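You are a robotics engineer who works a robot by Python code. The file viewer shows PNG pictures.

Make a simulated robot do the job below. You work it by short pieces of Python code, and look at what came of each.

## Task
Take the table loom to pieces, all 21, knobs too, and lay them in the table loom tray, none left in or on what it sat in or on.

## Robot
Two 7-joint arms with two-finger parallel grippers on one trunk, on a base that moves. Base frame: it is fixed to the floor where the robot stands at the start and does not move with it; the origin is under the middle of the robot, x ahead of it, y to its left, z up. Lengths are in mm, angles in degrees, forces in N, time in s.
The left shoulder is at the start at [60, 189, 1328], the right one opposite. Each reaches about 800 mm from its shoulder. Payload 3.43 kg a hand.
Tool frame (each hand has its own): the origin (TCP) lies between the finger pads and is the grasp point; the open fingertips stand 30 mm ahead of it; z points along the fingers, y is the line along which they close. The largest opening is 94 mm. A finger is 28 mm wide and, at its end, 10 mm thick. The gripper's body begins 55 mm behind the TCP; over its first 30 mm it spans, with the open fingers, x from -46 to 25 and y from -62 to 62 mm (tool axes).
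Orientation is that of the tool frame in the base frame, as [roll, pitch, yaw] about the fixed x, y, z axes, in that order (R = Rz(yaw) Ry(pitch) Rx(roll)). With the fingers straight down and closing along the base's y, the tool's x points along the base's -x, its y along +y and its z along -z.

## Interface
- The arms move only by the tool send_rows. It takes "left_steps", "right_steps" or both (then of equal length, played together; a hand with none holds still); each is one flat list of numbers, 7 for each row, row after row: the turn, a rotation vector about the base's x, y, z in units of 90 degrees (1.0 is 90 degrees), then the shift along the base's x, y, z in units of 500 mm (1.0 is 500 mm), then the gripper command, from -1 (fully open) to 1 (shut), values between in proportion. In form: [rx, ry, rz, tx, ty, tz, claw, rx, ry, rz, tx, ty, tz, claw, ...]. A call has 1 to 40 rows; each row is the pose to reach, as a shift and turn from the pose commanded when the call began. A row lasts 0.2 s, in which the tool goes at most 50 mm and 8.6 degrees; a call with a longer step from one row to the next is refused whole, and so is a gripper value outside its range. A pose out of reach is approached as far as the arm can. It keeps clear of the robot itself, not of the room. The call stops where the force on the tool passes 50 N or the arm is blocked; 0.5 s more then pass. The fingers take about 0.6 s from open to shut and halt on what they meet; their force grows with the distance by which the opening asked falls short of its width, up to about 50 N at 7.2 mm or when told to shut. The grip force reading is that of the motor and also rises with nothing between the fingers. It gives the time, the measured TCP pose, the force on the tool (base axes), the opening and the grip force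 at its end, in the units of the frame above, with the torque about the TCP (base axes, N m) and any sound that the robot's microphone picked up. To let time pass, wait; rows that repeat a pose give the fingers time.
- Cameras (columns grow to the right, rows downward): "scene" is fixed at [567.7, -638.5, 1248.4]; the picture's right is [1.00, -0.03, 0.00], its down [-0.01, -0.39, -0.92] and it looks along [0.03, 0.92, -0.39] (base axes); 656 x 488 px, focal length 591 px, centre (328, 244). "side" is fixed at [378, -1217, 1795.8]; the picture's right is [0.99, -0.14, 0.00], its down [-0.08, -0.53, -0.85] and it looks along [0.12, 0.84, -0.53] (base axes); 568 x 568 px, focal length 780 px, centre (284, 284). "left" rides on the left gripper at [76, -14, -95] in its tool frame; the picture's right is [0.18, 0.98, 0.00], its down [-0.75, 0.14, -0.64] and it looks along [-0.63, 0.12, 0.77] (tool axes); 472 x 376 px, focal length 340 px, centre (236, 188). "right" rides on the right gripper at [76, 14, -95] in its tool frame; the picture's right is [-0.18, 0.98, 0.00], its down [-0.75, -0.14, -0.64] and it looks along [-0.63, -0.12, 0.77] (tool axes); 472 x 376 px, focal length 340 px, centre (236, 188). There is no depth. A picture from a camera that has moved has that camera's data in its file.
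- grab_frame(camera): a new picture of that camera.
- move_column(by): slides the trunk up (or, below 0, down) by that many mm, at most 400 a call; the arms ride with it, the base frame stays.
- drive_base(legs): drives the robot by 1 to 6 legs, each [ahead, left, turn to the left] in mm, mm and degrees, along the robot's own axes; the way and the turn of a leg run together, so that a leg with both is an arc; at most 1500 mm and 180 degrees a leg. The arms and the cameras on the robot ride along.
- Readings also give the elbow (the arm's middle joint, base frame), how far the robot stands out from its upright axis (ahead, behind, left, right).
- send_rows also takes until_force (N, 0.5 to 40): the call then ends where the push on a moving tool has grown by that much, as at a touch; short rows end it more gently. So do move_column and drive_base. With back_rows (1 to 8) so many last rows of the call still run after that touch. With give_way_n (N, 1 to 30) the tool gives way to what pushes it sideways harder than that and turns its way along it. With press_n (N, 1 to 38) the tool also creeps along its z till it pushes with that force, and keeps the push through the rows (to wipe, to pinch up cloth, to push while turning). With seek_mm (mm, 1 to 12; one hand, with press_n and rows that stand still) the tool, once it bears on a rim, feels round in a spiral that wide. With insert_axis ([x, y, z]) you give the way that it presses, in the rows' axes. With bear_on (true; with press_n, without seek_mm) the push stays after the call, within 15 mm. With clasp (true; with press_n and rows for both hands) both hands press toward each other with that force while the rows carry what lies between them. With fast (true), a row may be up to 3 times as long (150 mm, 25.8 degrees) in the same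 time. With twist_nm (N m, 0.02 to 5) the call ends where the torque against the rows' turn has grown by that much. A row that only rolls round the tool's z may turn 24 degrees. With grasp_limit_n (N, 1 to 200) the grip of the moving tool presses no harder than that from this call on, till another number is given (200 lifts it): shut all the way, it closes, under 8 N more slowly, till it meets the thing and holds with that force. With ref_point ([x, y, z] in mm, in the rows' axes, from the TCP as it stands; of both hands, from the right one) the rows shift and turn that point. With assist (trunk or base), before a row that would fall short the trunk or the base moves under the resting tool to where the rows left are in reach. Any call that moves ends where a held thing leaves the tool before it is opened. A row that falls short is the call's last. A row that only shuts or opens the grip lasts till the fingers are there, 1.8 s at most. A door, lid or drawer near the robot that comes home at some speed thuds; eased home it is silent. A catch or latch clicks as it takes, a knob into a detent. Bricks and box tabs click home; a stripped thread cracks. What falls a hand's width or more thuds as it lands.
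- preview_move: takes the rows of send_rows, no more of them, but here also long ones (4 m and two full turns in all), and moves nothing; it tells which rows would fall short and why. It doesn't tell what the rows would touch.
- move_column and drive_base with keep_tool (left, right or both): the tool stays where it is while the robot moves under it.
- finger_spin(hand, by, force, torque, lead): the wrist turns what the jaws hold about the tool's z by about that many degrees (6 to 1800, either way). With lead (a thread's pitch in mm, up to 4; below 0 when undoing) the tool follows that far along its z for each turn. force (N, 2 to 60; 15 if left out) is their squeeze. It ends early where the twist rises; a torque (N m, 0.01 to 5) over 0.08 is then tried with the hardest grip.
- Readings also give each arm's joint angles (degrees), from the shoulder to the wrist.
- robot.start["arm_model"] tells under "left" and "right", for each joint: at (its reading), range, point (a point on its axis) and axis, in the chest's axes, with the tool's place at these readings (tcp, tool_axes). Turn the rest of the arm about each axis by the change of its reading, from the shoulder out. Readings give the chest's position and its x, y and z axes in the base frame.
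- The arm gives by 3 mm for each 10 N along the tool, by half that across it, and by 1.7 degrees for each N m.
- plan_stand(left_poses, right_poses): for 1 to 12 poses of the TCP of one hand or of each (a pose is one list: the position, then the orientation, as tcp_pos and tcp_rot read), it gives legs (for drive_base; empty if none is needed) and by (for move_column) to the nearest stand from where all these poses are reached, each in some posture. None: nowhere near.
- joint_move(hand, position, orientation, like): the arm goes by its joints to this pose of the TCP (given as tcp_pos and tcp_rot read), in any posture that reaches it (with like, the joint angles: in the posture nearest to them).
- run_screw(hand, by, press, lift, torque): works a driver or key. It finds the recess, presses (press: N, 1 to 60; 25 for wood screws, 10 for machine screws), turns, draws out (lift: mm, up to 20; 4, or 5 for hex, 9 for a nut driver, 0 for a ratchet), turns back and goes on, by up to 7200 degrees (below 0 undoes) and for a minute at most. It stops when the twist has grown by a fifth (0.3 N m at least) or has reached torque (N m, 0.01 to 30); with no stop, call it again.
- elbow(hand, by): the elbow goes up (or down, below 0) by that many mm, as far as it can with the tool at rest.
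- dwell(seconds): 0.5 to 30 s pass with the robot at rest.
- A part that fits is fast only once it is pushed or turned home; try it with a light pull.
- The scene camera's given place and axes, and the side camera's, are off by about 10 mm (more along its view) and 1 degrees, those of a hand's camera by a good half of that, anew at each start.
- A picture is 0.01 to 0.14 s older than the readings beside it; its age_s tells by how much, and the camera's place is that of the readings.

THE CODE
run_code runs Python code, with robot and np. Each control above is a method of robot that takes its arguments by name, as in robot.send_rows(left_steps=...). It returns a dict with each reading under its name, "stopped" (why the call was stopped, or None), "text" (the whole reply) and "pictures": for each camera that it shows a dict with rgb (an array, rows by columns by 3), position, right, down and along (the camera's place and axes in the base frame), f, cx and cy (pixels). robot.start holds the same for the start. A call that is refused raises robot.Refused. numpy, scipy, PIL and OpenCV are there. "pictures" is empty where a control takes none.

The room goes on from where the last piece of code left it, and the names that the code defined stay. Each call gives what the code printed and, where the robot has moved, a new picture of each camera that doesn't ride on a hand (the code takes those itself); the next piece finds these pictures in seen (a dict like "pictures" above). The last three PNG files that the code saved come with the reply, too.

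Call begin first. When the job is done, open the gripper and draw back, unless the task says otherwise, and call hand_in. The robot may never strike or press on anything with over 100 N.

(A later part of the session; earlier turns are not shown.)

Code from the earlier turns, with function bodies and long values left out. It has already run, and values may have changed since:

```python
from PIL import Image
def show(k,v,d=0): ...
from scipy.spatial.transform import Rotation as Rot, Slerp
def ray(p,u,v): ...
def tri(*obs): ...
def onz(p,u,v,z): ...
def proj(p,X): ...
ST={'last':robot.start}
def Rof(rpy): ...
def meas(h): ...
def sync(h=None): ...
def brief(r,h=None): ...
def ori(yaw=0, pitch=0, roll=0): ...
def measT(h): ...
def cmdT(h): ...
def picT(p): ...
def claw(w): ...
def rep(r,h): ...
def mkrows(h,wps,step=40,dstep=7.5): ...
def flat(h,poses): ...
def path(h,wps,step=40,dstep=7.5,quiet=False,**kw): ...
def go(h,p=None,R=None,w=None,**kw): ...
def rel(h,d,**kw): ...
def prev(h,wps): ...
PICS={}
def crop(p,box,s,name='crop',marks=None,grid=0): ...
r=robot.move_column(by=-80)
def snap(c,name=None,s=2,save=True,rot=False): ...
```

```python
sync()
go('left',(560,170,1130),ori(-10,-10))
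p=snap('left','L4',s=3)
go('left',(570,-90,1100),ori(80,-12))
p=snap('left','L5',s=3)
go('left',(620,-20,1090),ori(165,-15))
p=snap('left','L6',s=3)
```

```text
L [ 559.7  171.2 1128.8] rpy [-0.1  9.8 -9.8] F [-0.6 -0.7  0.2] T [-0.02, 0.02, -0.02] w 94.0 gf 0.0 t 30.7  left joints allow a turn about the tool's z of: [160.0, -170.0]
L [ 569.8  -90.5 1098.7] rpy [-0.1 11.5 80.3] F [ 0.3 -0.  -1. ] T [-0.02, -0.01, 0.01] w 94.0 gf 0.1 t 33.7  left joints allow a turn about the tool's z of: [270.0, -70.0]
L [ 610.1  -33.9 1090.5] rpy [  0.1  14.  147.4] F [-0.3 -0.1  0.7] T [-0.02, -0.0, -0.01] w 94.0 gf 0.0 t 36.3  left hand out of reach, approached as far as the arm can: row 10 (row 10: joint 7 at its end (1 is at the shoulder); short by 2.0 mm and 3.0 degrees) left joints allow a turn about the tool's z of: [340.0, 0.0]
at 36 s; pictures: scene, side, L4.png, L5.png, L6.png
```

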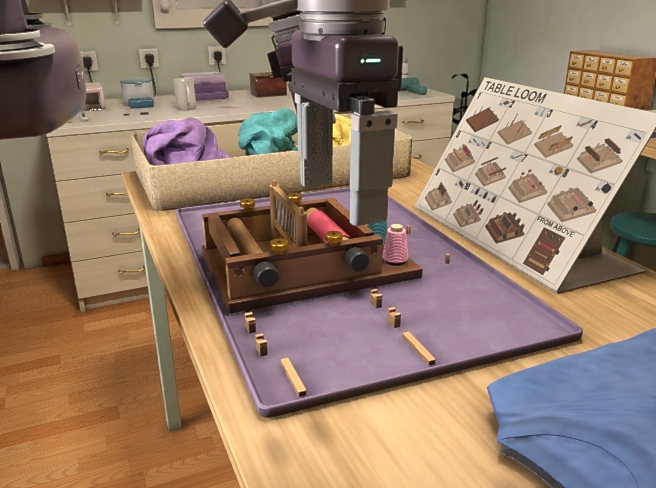

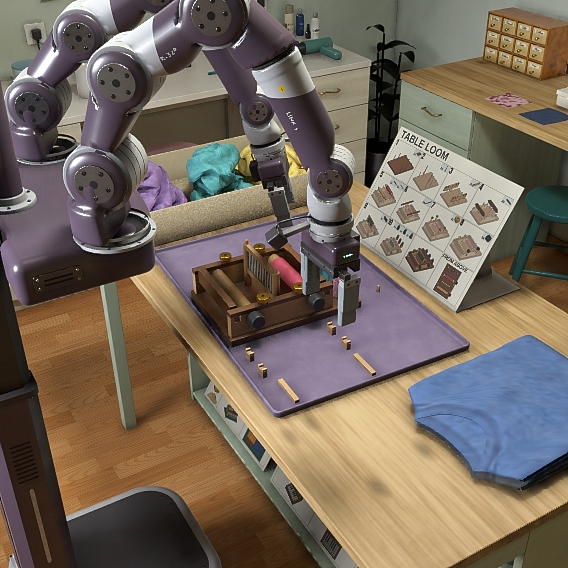

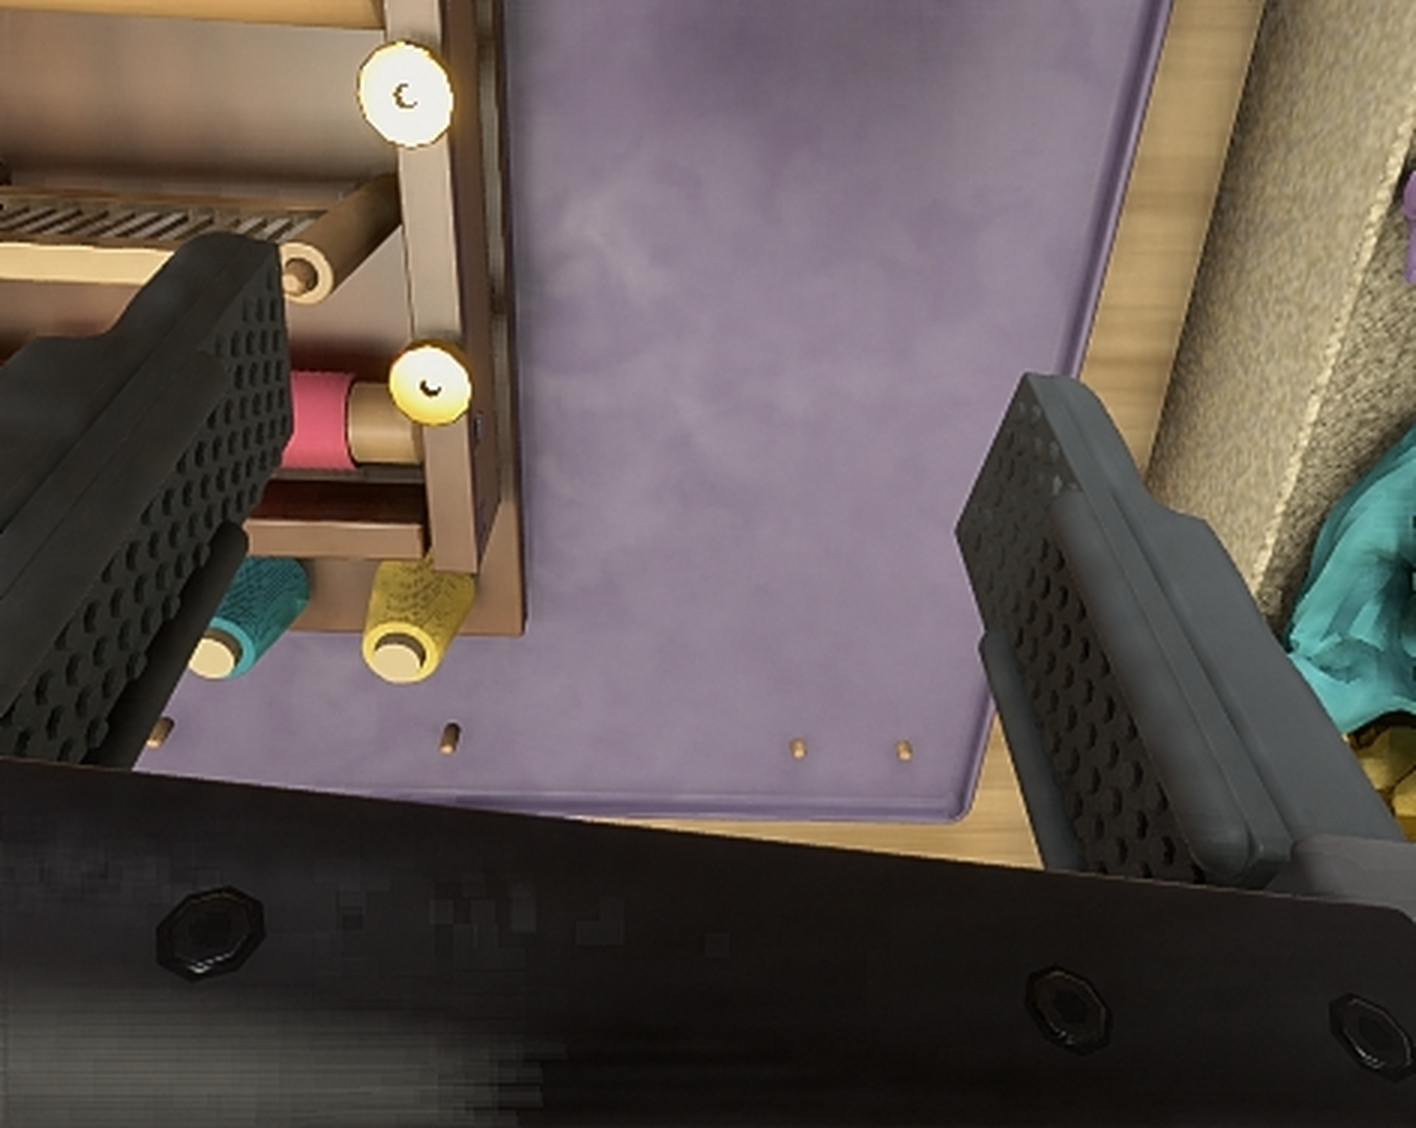

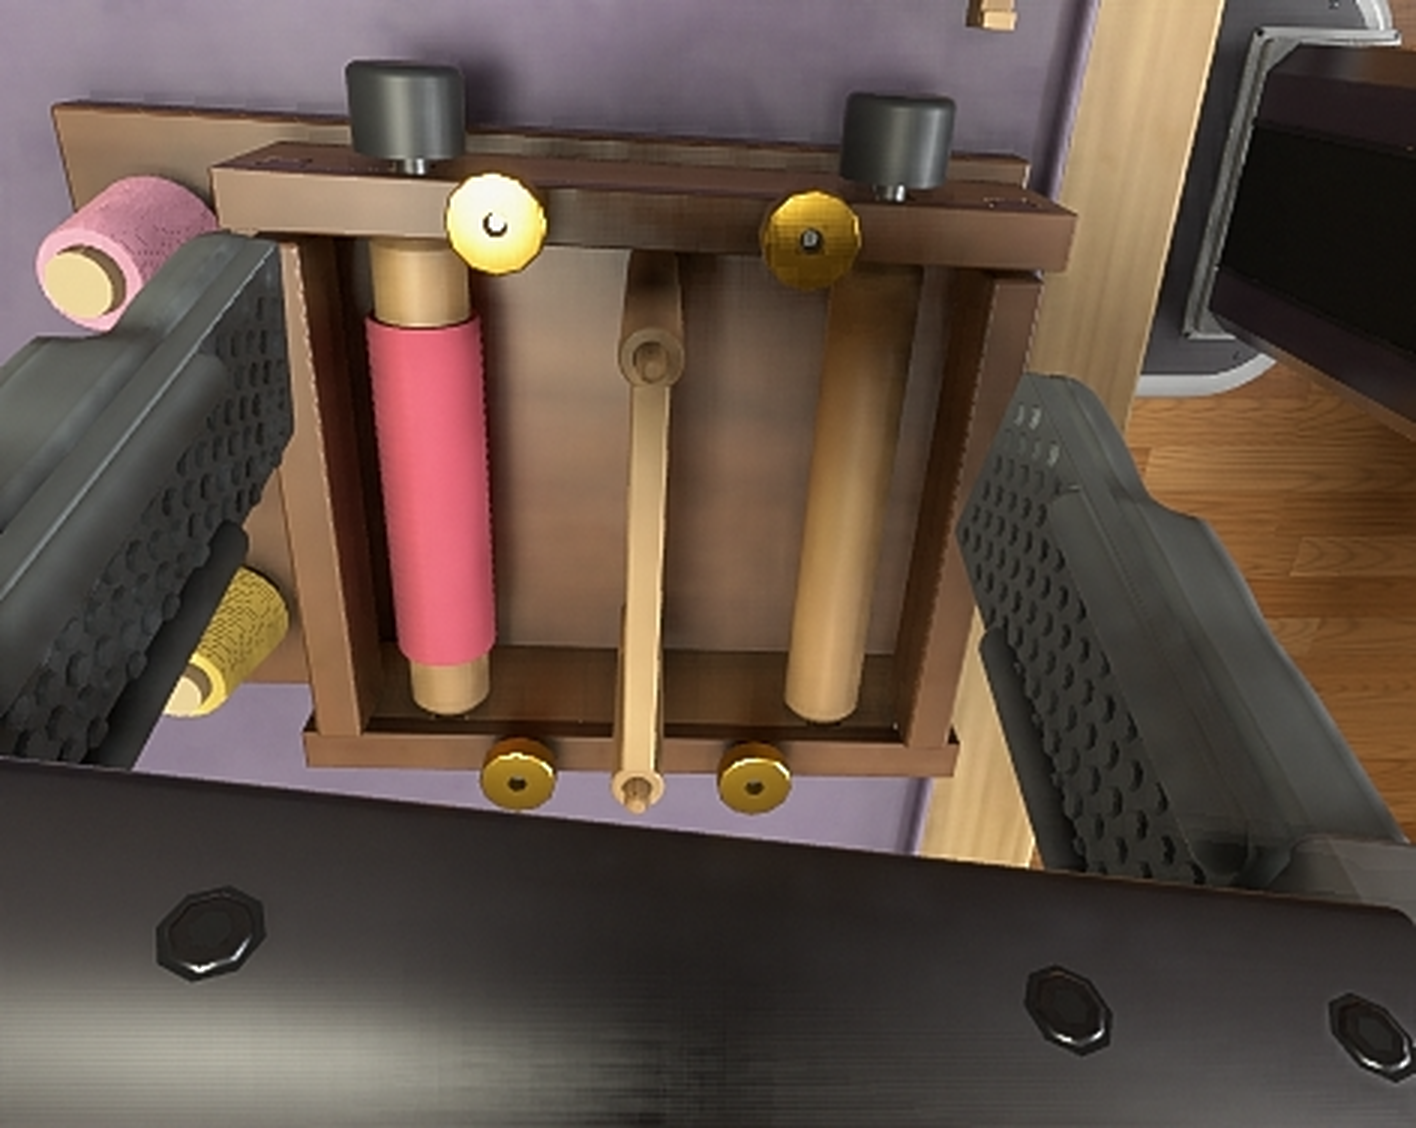

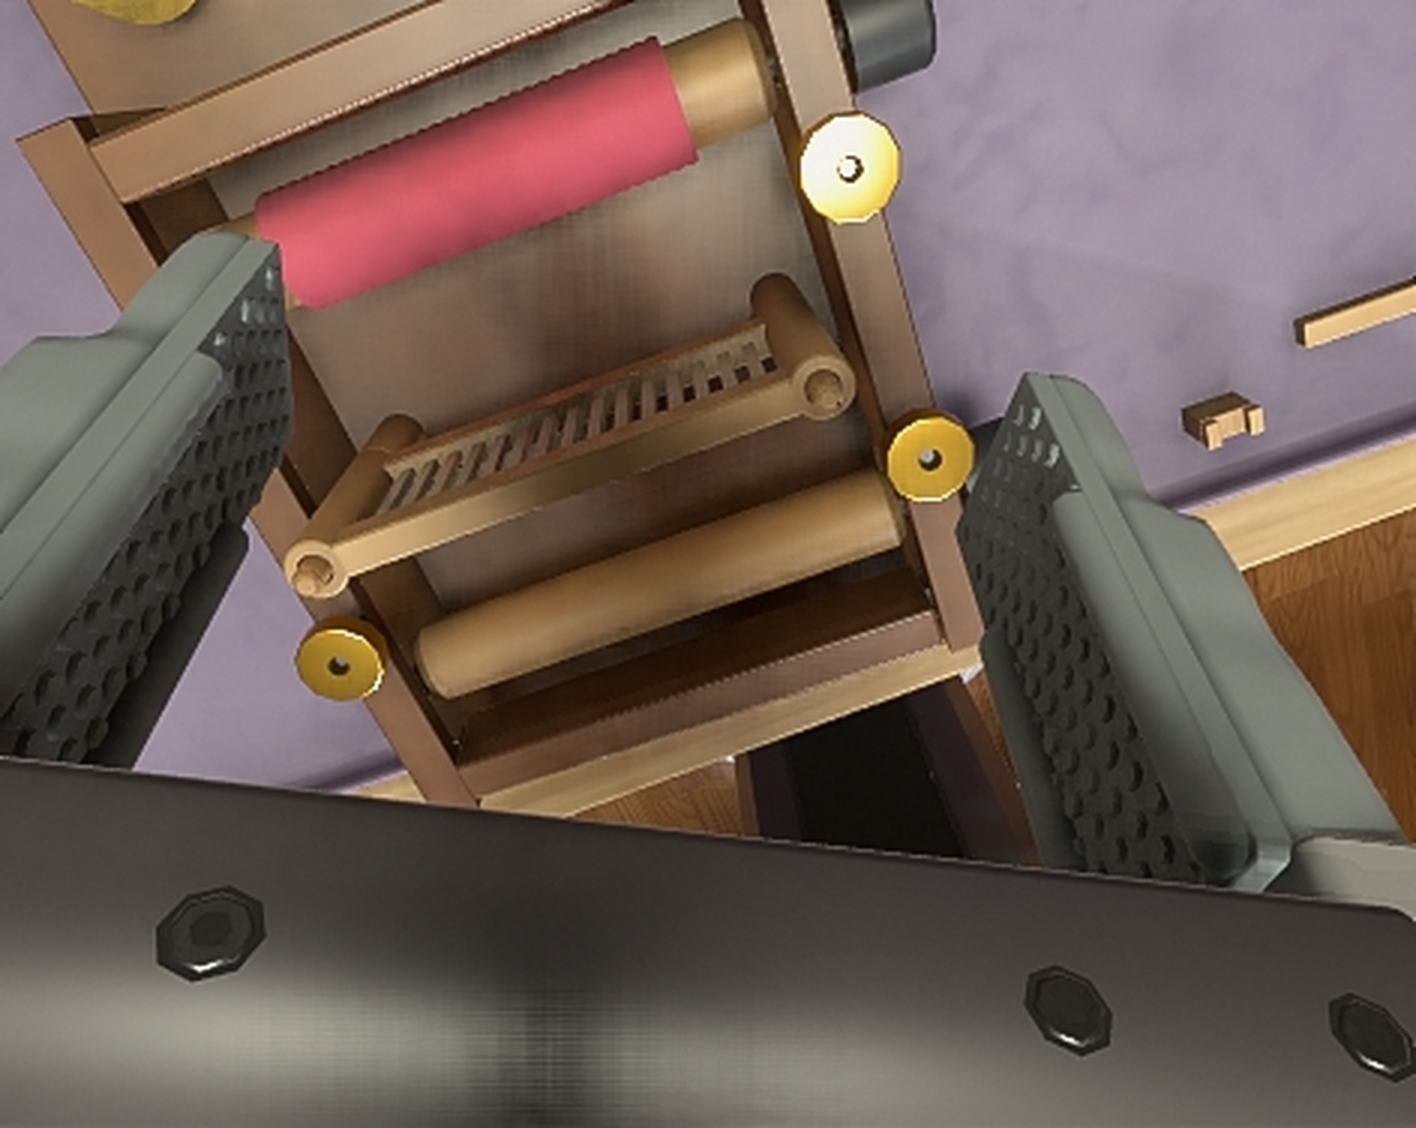

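```python
sync()
path('left',[((560,100,1130),ori(60,0)),((480,330,1130),ori(0,0))])
go('right',(560,-260,1130),ori(10,-12))
p=snap('right','R1',s=3)
go('right',(540,-60,1120),ori(10,-15))
p=snap('right','R2',s=3)
go('right',(580,-140,1090),ori(100,-8))
p=snap('right','R3',s=3)
```

```text
L [ 479.6  332.9 1130.2] rpy [0.  0.1 0.1] F [ 0.4 -0.9 -0.3] T [0.02, -0.02, 0.01] w 94.0 gf 0.1 t 40.8  left joints allow a turn about the tool's z of: [140.0, -200.0]
R [ 560.7 -258.8 1129.2] rpy [-0.5 11.8 10.2] F [-0.6  0.2  0.3] T [0.02, 0.01, -0.01] w 94.2 gf 0.1 t 42.3  right joints allow a turn about the tool's z of: [180.0, -150.0]
R [ 540.7  -57.3 1118.7] rpy [-0.  14.9 10.2] F [0.3 0.7 0.4] T [0.02, 0.01, -0.03] w 94.2 gf 0.0 t 44.1  right joints allow a turn about the tool's z of: [160.0, -180.0]
R [ 580.2 -137.8 1088.2] rpy [  0.1   8.  100.3] F [-0.2  0.3  0. ] T [0.0, -0.02, 0.0] w 94.2 gf 0.0 t 47.2  right joints allow a turn about the tool's z of: [250.0, -100.0]
at 47 s; pictures: scene, side, R1.png, R2.png, R3.png
```

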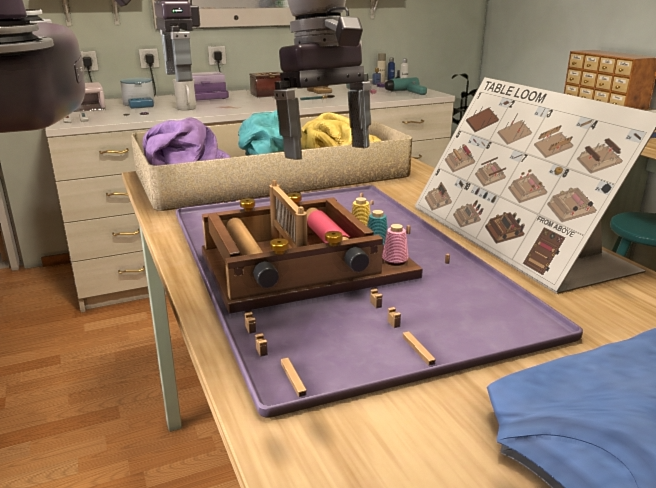

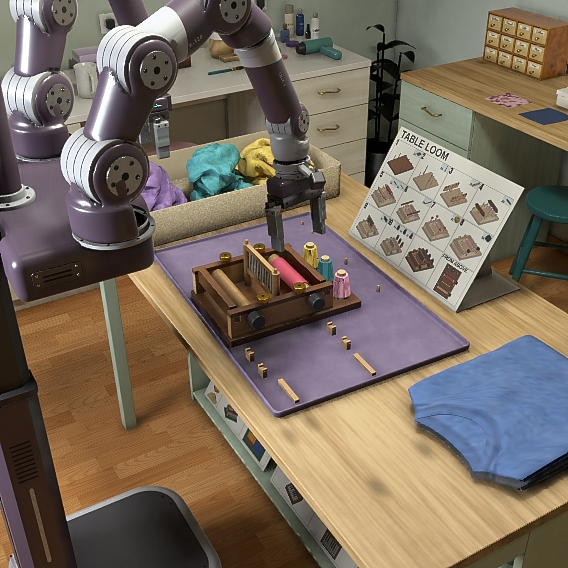

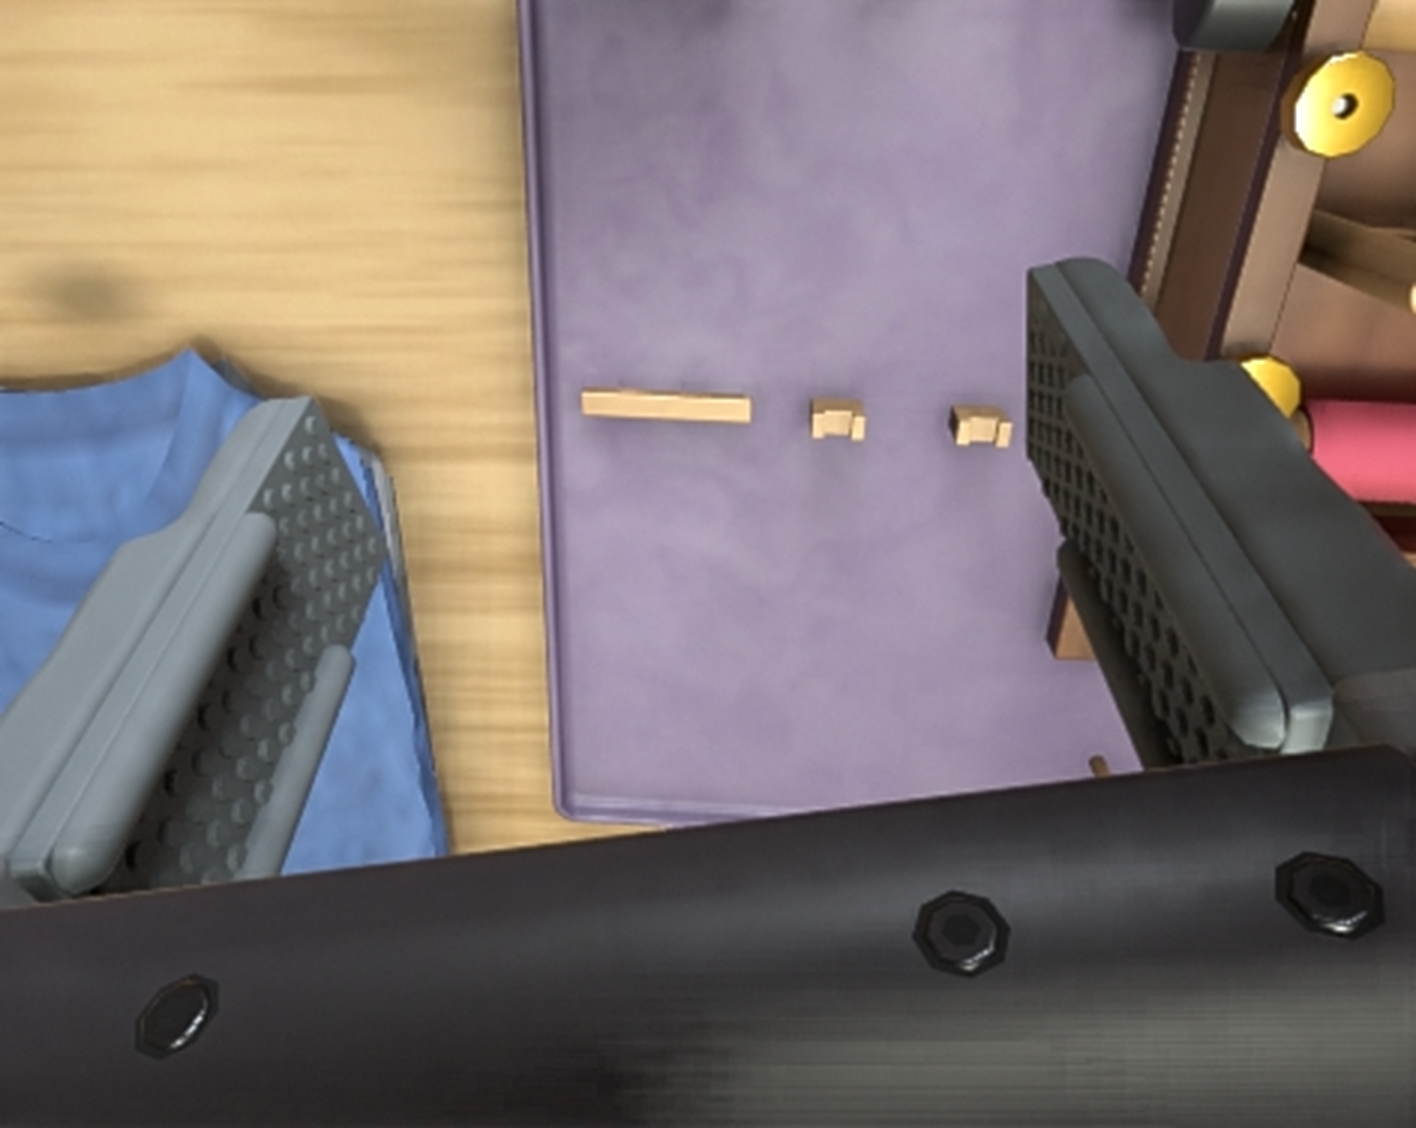

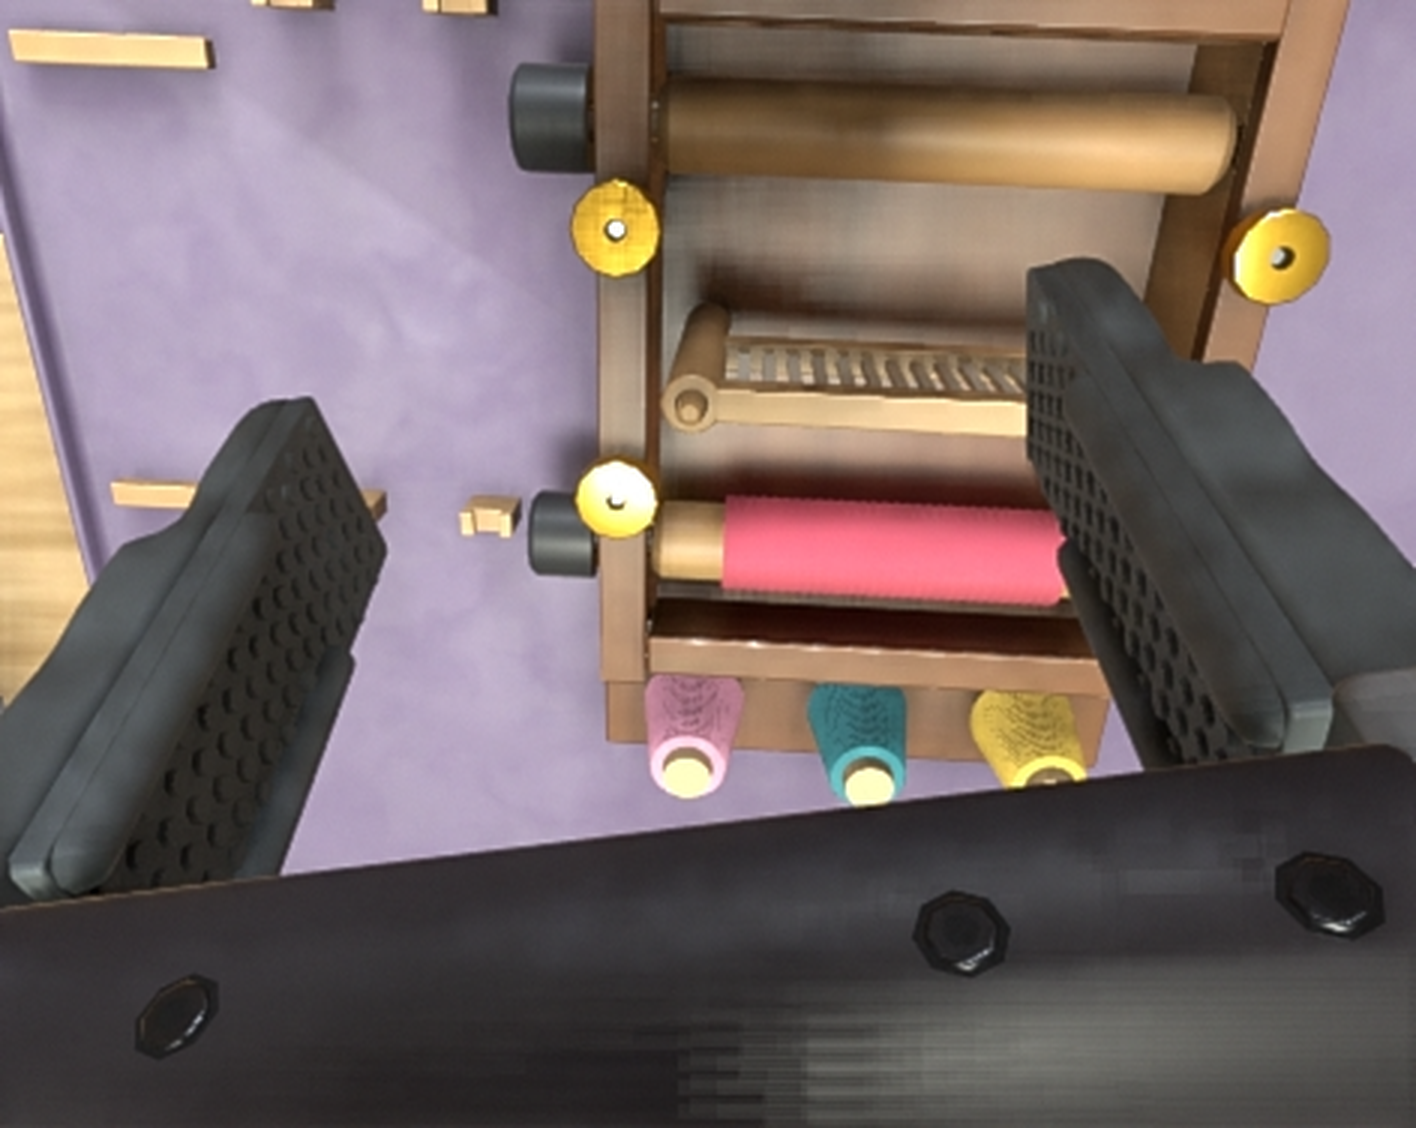

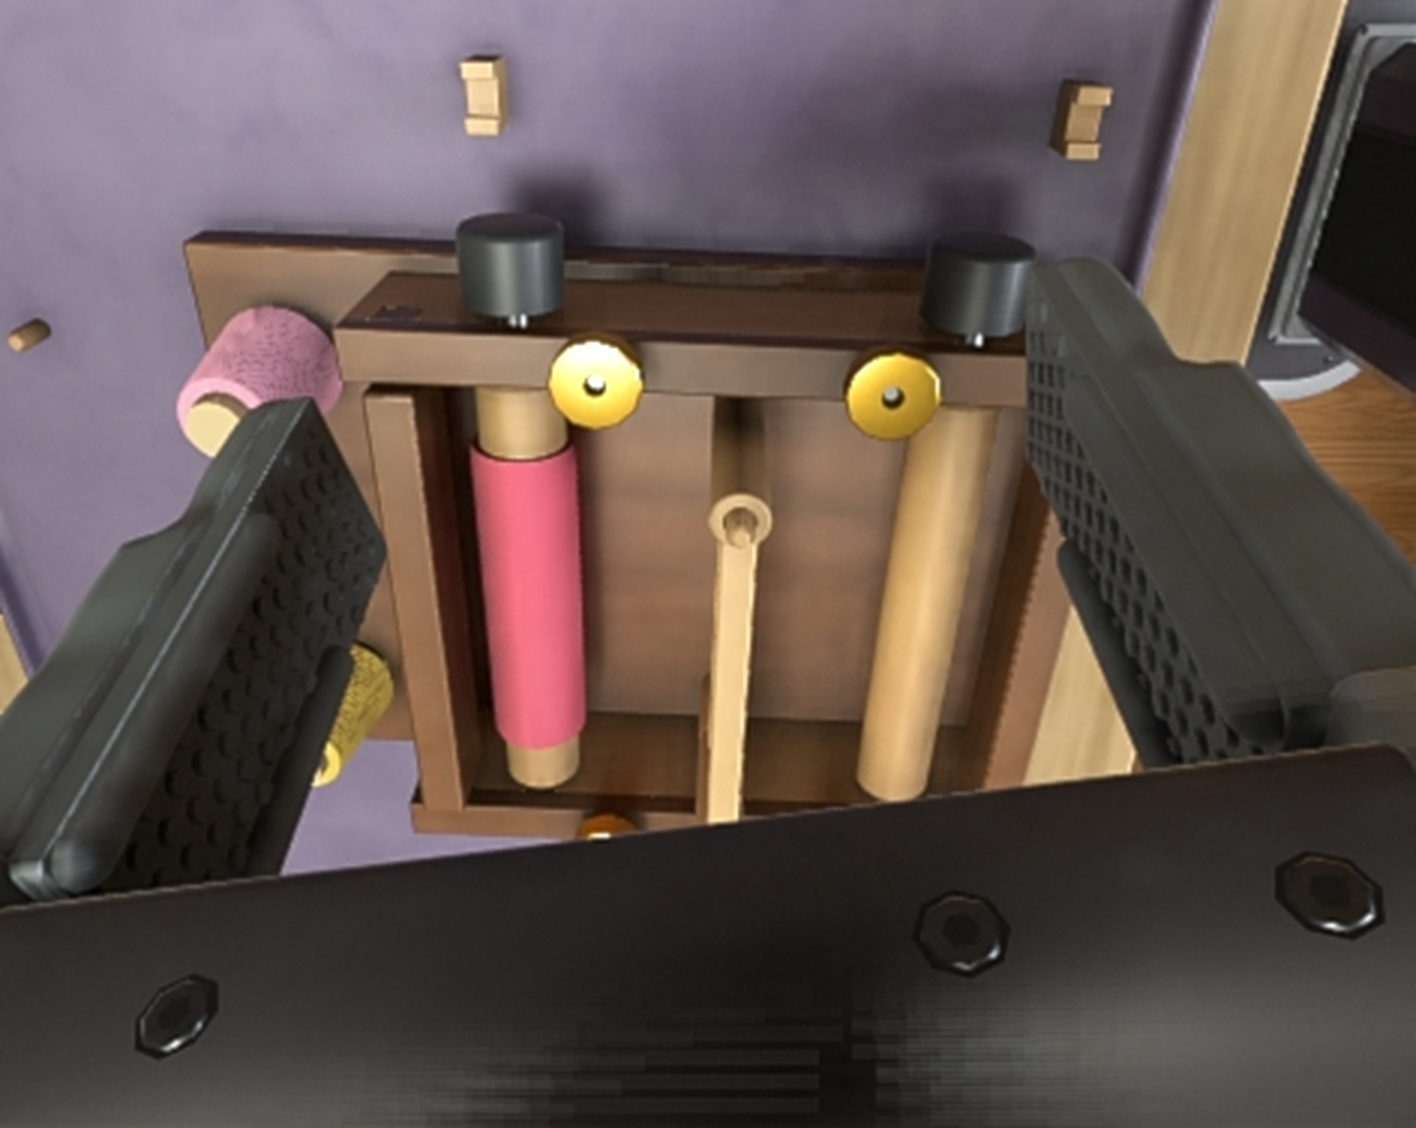

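```python
sync()
path('right',[((560,-100,1110),ori(10,-8)),((570,0,1100),ori(-80,-12))])
p=snap('right','R4',s=3)
go('right',(600,-190,1080),ori(-80,-15))
p=snap('right','R5',s=3)
go('right',(700,-220,1070),ori(10,0))
p=snap('right','R6',s=3)
```

```text
R [ 570.9    1.7 1102.2] rpy [ -0.3  11.7 -80.1] F [-0.9 -0.5 -0.9] T [-0.01, -0.02, 0.01] w 94.2 gf 0.1 t 53.5  right joints allow a turn about the tool's z of: [90.0, -260.0]
R [ 598.7 -193.  1079.6] rpy [  0.   15.2 -79.8] F [-0.9 -0.5  0.5] T [0.01, -0.01, 0.04] w 94.2 gf 0.0 t 55.0  right joints allow a turn about the tool's z of: [120.0, -220.0]
R [ 700.  -219.1 1070.1] rpy [-0.1  0.2 10. ] F [ 1.1  1.  -0.2] T [-0.02, 0.01, 0.0] w 94.2 gf 0.1 t 58.0  right joints allow a turn about the tool's z of: [180.0, -150.0]
at 58 s; pictures: scene, side, R4.png, R5.png, R6.png
```

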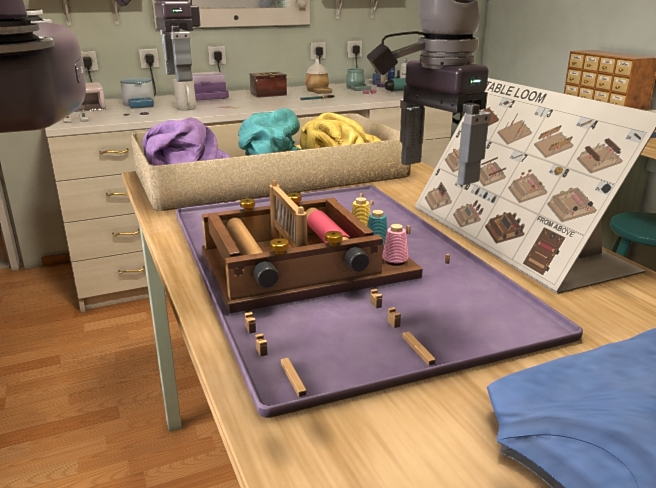

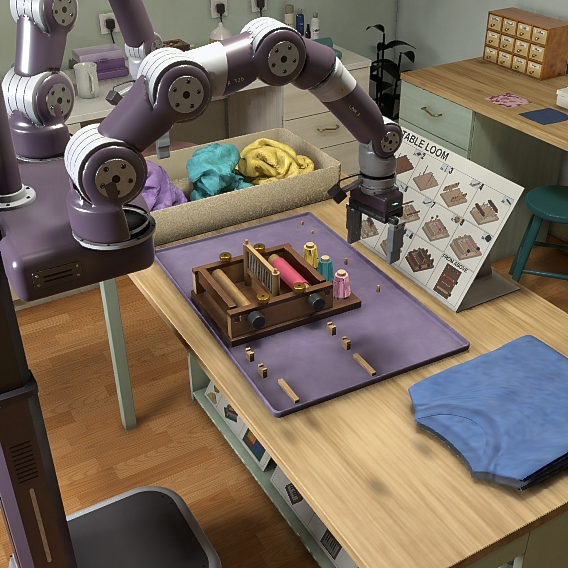

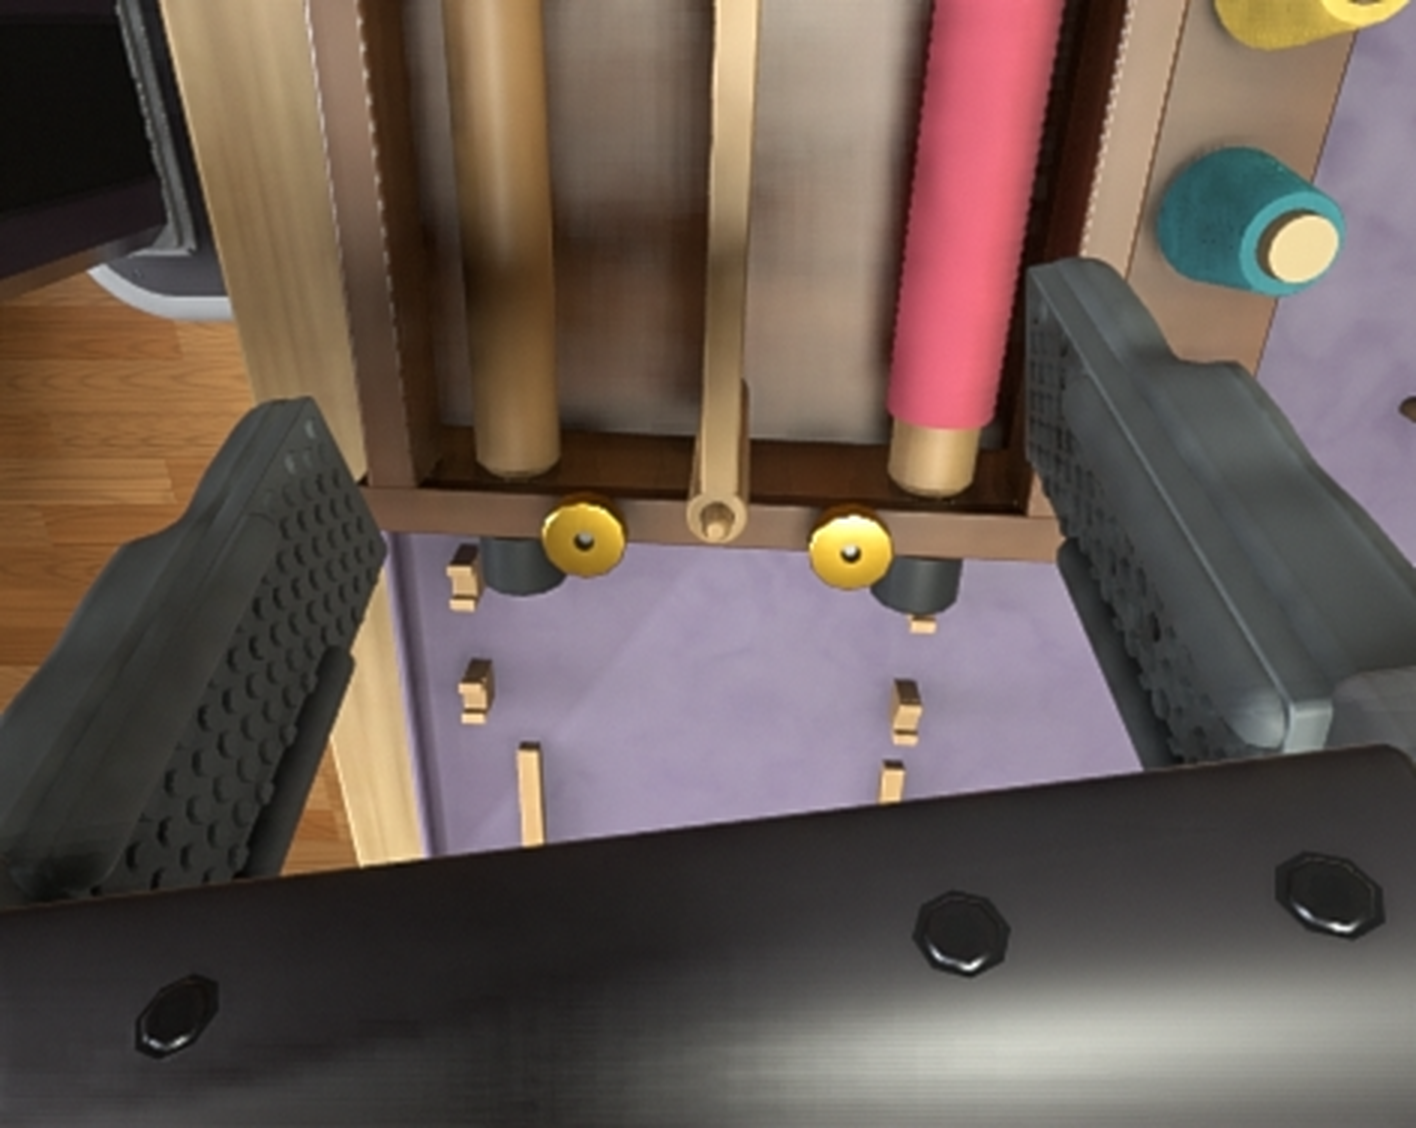

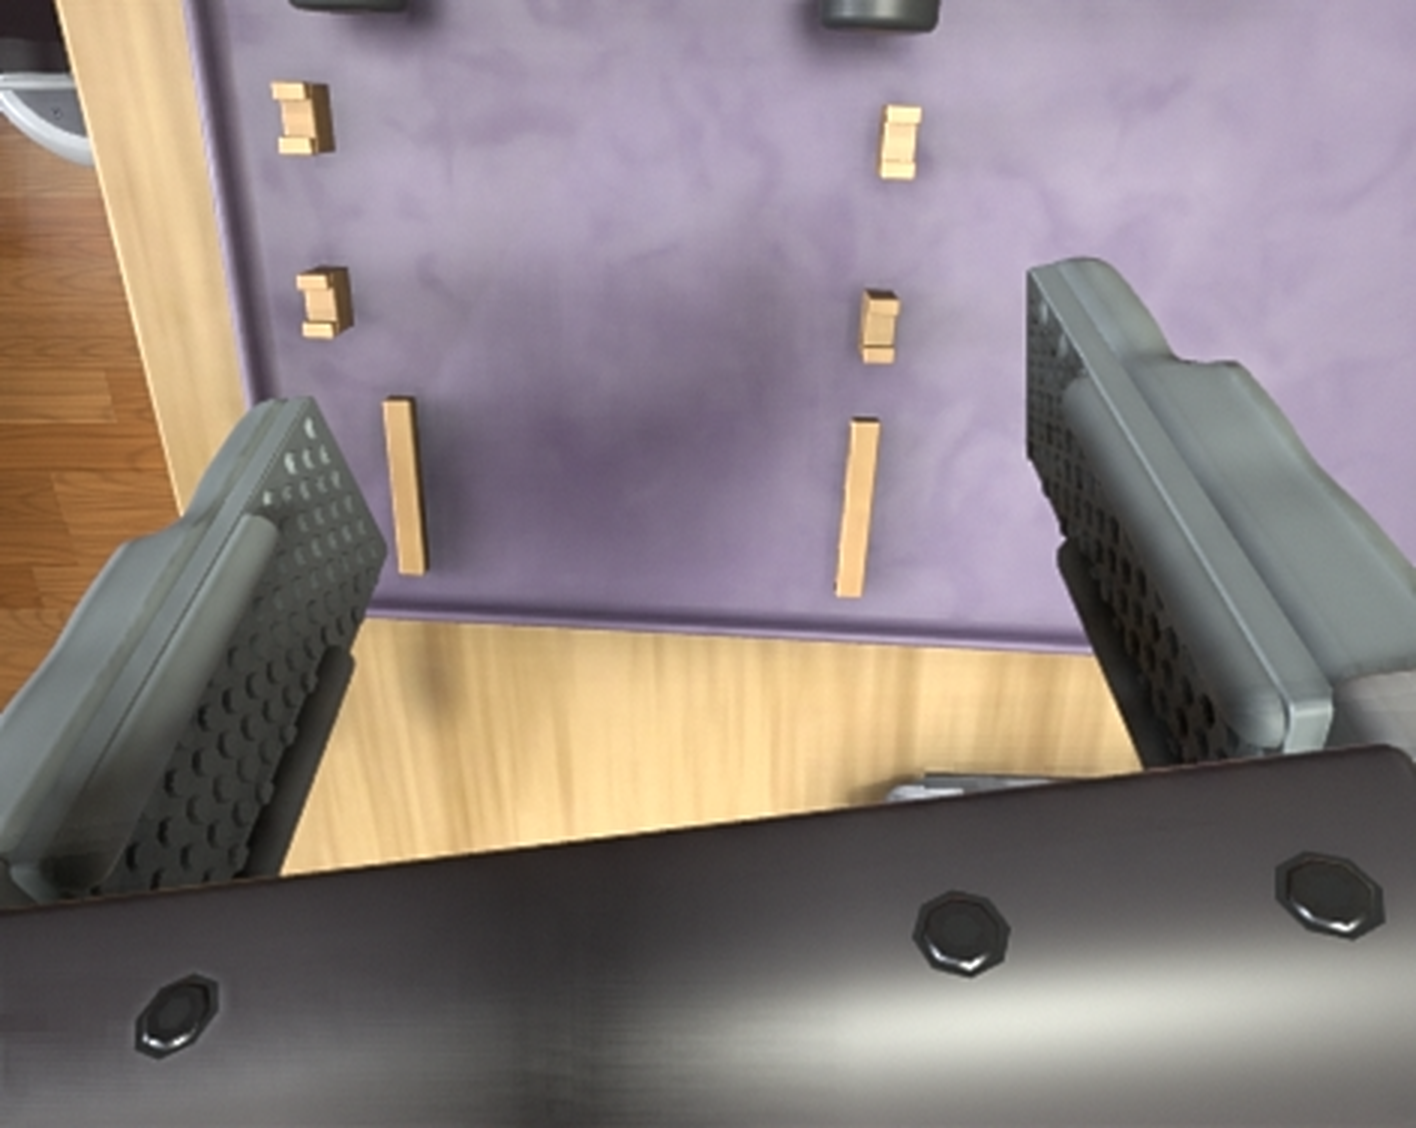

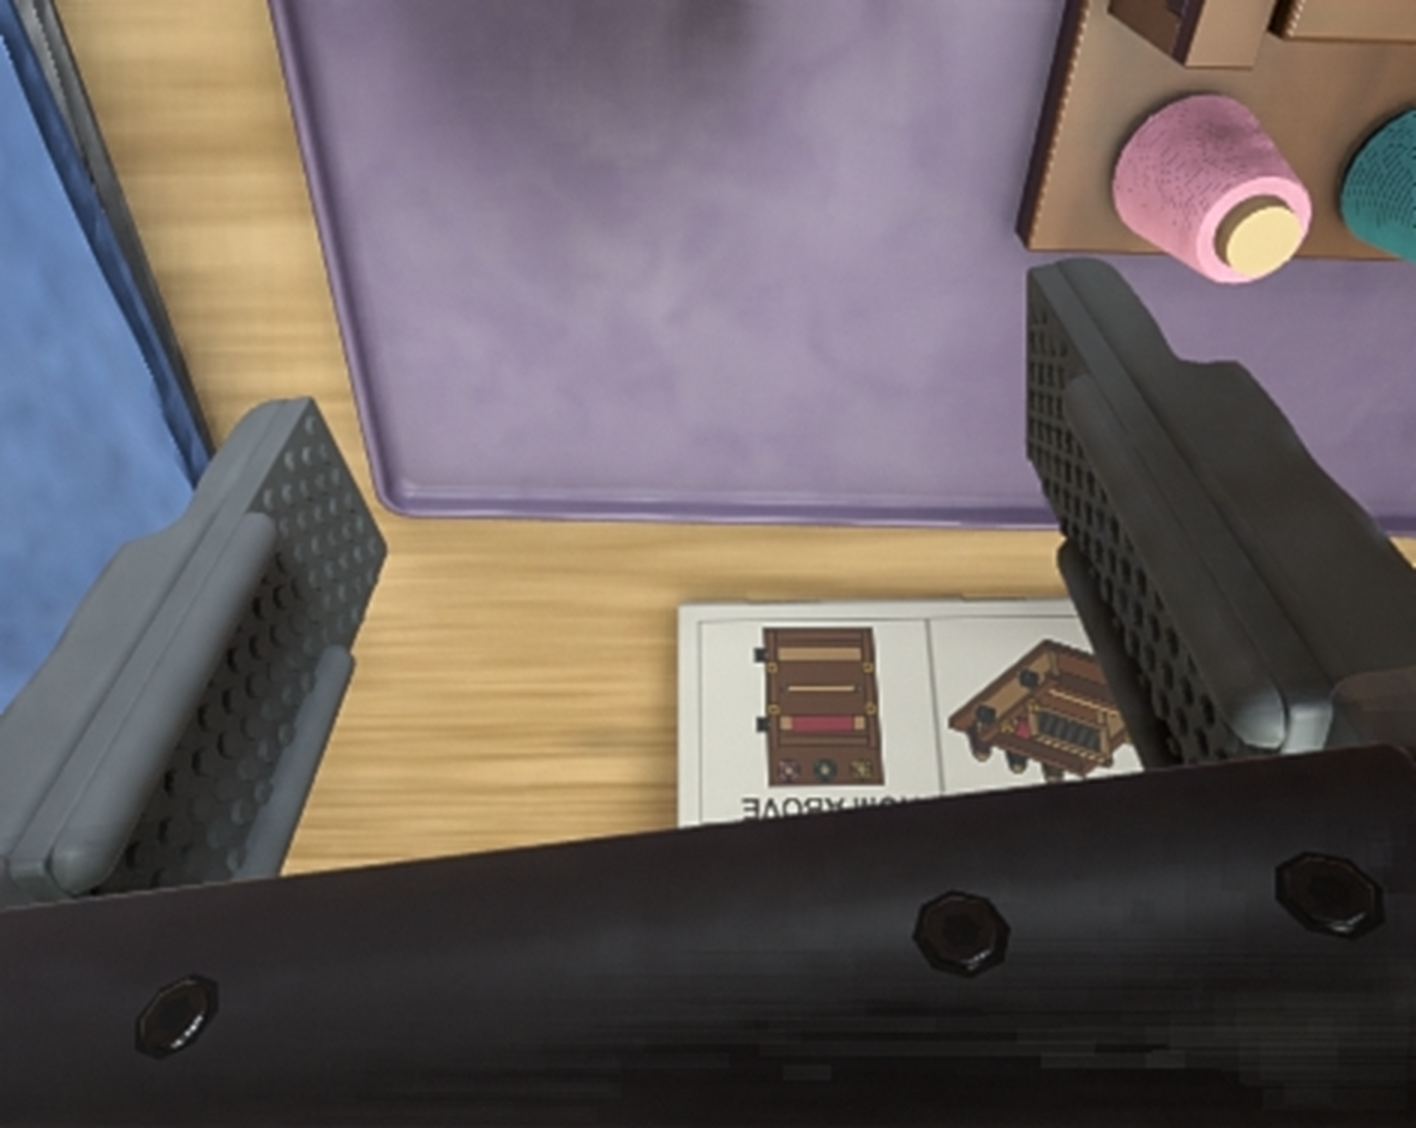

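```python
from scipy.optimize import least_squares
OBS={
'L1':dict(FR=(422,167),FL=(1065,197),P=(535,491),T=(722,499),Y=(907,505),pR=(478,28),pL=(1050,62),FRo=(433,387),bFR=(461,471),bFL=(961,488),p1=(560,598),p2=(849,605),p3=(1295,615)),
'L2':dict(NR=(419,283),NL=(1033,305),FR=(437,539),P=(527,791),T=(702,793),Y=(873,792),pR=(492,460),pL=(966,470),FRo=(440,705),FLo=(967,711),NLo=(1088,34),bFR=(457,757),bFL=(919,761)),
'L3':dict(NL=(585,16),FL=(910,97),NR=(491,647),FR=(736,687),Y=(1252,279),pL=(735,186),pR=(625,676),FLo=(1173,128),FRo=(934,708),NRo=(266,601),bFL=(1292,133),p2=(1404,288)),
'L4':dict(NL=(405,95),FL=(430,385),Y=(397,660),T=(211,658),pL=(295,277),FLo=(476,572),bFL=(524,634),p2=(449,745),p3=(799,752),p1=(155,740)),
'L5':dict(FR=(495,223),NR=(811,240),FL=(517,783),NL=(754,786),P=(80,284),pR=(650,364),pL=(636,805),FRo=(213,168),NRo=(1076,215),FLo=(308,766),NLo=(952,776),bFR=(52,106)),
'L6':dict(FR=(850,168),NR=(931,459),NL=(339,665),pR=(826,392),pL=(309,576),FLo=(18,140)),
'R1':dict(NR=(1345,104),bFR=(1055,657)),
'R2':dict(NR=(615,229),NL=(1281,257),FR=(616,499),P=(687,777),T=(869,786),pR=(690,410),FRo=(603,680),bFR=(608,740)),
'R3':dict(FR=(595,383),NR=(892,396),pR=(740,535),FRo=(335,329),FLo=(413,830),bFR=(186,243),p1=(17,341)),
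'R4':dict(NR=(584,540),FR=(850,552),T=(1304,248),pR=(715,530)),
'R6':dict(P=(1263,239),bFR=(1029,248),FRo=(1187,65))}
CAL={'left':np.zeros(7),'right':np.zeros(7),'scene':np.zeros(7),'side':np.zeros(7)}
def cal(p,c=None):
    if p.get('cal'): return p
    c=CAL[p['cam']] if c is None else c
    M=np.stack([p['right'],p['down'],p['along']],1);M=Rot.from_matrix(M).as_matrix()
    M2=M@Rot.from_rotvec(np.radians(c[3:6])).as_matrix()
    q=dict(p);q['position']=p['position']+M@c[:3];q['right'],q['down'],q['along']=M2.T;q['f']=p['f']*(1+c[6]/100);q['cal']=True
    return q
names=sorted({k for o in OBS.values() for k in o})
X0=np.array([tri(*[(PICS[v],o[n][0]/3,o[n][1]/3) for v,o in OBS.items() if n in o])[0] for n in names])
def res(x,usef=True):
    X=x[14:].reshape(-1,3);out=[]
    for v,o in OBS.items():
        p=cal(PICS[v],x[:7] if v[0]=='L' else x[7:14])
        for n,uv in o.items(): out+=list(proj(p,X[names.index(n)])-np.array(uv)/3)
    for c in (x[:7],x[7:14]): out+=list(c[:3]/6*.5)+list(c[3:6]/.6*.5)+[c[6]/(1 if usef else .001)*.5]
    return np.array(out)
for usef in (True,False):
    s=least_squares(res,np.r_[np.zeros(14),X0.ravel()],args=(usef,),loss='soft_l1')
    print('rms',np.sqrt(np.mean(s.fun[:-14]**2)),np.abs(s.fun).max(),np.round(s.x[:7],2).tolist(),np.round(s.x[7:14],2).tolist())
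CAL['left']=s.x[:7];CAL['right']=s.x[7:14]
PT={n:s.x[14:].reshape(-1,3)[i] for i,n in enumerate(names)}
for n in names: print(n,PT[n])
```

```text
rms 0.7730815790006162 2.4950885752355703 [6.89, 1.27, 6.78, -0.05, 0.39, 0.13, 0.69] [2.7, -1.55, 4.29, 0.33, 0.42, 0.23, 0.76]
rms 0.7797739148750227 2.565268199044965 [6.81, 1.15, 8.85, -0.06, 0.41, 0.13, 0.0] [2.65, -1.52, 6.57, 0.34, 0.44, 0.23, 0.0]
FL [617.7  98.1 918.1]
FLo [696.2 102.6 901.1]
FR [610.6 -91.7 916.2]
FRo [ 688.3 -102.   899.9]
NL [534.4 101.7 917.6]
NLo [457.9 113.  902.2]
NR [526.7 -88.1 915.9]
NRo [447.5 -91.8 899.9]
P [729.7 -71.  901.7]
T [733.3  -1.3 902.1]
Y [734.7  68.1 902.9]
bFL [764.9 106.2 841.3]
bFR [ 756.4 -111.6  840.9]
p1 [829.2 -75.9 835.7]
p2 [834.7  63.9 834.7]
p3 [776.2 223.5 914.6]
pL [575.4  75.  953.2]
pR [569.7 -65.  953.9]
at 58 s; pictures: none, as the robot has not moved
```

```python
OBS['L4']['p3']=(906,753)
def projk(p,X,k):
    X=np.array(X,float)-p['position'];z=X@p['along'];a=(X@p['right'])/z;b=(X@p['down'])/z;s=1+k*(a*a+b*b)
    return np.stack([p['cx']+p['f']*a*s,p['cy']+p['f']*b*s],-1)
X0=np.array([tri(*[(PICS[v],o[n][0]/3,o[n][1]/3) for v,o in OBS.items() if n in o])[0] for n in names])
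def res2(x,usef):
    X=x[16:].reshape(-1,3);out=[]
    for v,o in OBS.items():
        L=v[0]=='L';p=cal(PICS[v],x[:7] if L else x[7:14])
        for n,uv in o.items(): out+=list(projk(p,X[names.index(n)],x[14] if L else x[15])-np.array(uv)/3)
    for c in (x[:7],x[7:14]): out+=list(c[:3]/6*.5)+list(c[3:6]/.6*.5)+[c[6]/(1 if usef else .001)*.5]
    return np.array(out)
for usef in (False,True):
    s=least_squares(res2,np.r_[np.zeros(16),X0.ravel()],args=(usef,),loss='soft_l1')
    print('rms',np.sqrt(np.mean(s.fun[:-14]**2)),np.abs(s.fun).max(),np.round(s.x[:7],2).tolist(),np.round(s.x[7:14],2).tolist(),np.round(s.x[14:16],3).tolist())
i=0
for v,o in OBS.items():
    e=s.fun[i:i+2*len(o)].reshape(-1,2);i+=2*len(o);print(v,'mean',e.mean(0),'std',e.std(0),PICS[v]['age_s'])
for i,n in enumerate(names): print(n,s.x[16:].reshape(-1,3)[i])
for v in OBS:
    p=PICS[v];tp,tR=p['tool'];print(v,tR.inv().apply(p['position']-tp),np.round(tR.inv().apply(p['along']),4).tolist())
```

```text
rms 0.7397064891754138 2.6620959646744495 [6.49, 0.29, 9.94, -0.19, 0.46, 0.17, 0.0] [3.04, -1.94, 6.91, 0.28, 0.37, 0.23, 0.0] [-0.011, -0.002]
rms 0.7323981688128994 2.537916321000182 [6.6, 0.47, 7.67, -0.17, 0.44, 0.17, 0.73] [3.04, -1.96, 4.85, 0.27, 0.36, 0.24, 0.69] [-0.01, -0.002]
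L1 mean [0.5 0.1] std [0.5 0.3] 0.046
L2 mean [-0.5 -0.1] std [0.4 0.5] 0.019
L3 mean [0.6 0.4] std [0.6 0.6] 0.037
L4 mean [ 0.4 -0.1] std [0.4 0.5] 0.021
L5 mean [-0.7 -0.5] std [0.5 0.8] 0.022
L6 mean [-0.3  0.1] std [0.3 0.7] 0.022
R1 mean [ 0.4 -0.2] std [0.1 0.1] 0.049
R2 mean [-0.  -0.1] std [0.5 0.4] 0.033
R3 mean [0.8 0.5] std [0.6 0.5] 0.017
R4 mean [-2.2 -0. ] std [0.1 0.3] 0.035
R6 mean [-0.2 -0.5] std [0.2 0. ] 0.036
FL [617.8  98.2 917.7]
FLo [696.6 102.9 900.5]
FR [610.6 -91.6 916.1]
FRo [ 688.2 -102.1  899.9]
NL [534.4 101.7 917.3]
NLo [457.9 113.2 901.6]
NR [526.8 -88.1 915.7]
NRo [447.7 -91.7 899.7]
P [729.8 -71.1 901.4]
T [733.8  -1.4 901.2]
Y [735.3  68.  901.9]
bFL [766.  106.3 839.9]
bFR [ 757.  -111.6  839.9]
p1 [829.6 -75.7 835.3]
p2 [836.   63.8 833.4]
p3 [848.6 291.4 828.5]
pL [575.4  75.  952.8]
pR [569.7 -65.  953.6]
L1 [ 77.4 -15.2 -93.2] [-0.6315, 0.1185, 0.7663]
L2 [ 76.9 -12.6 -93.4] [-0.6323, 0.116, 0.7661]
L3 [ 76.5 -17.7 -92.9] [-0.6327, 0.1185, 0.7652]
L4 [ 76.  -15.8 -92.5] [-0.6309, 0.1154, 0.7672]
L5 [ 76.  -13.6 -93.9] [-0.6311, 0.1198, 0.7665]
L6 [ 75.  -13.7 -94.1] [-0.6311, 0.1193, 0.7665]
R1 [ 74.8  14.1 -93.6] [-0.6292, -0.1188, 0.7681]
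R2 [ 76.6  15.  -94.4] [-0.6306, -0.1204, 0.7667]
R3 [ 77.   13.7 -95.2] [-0.6309, -0.1174, 0.7669]
R4 [ 75.6  15.  -93.2] [-0.6308, -0.1188, 0.7667]
R6 [ 76.3  14.5 -93.2] [-0.6322, -0.1175, 0.7658]
at 58 s; pictures: none, as the robot has not moved
```

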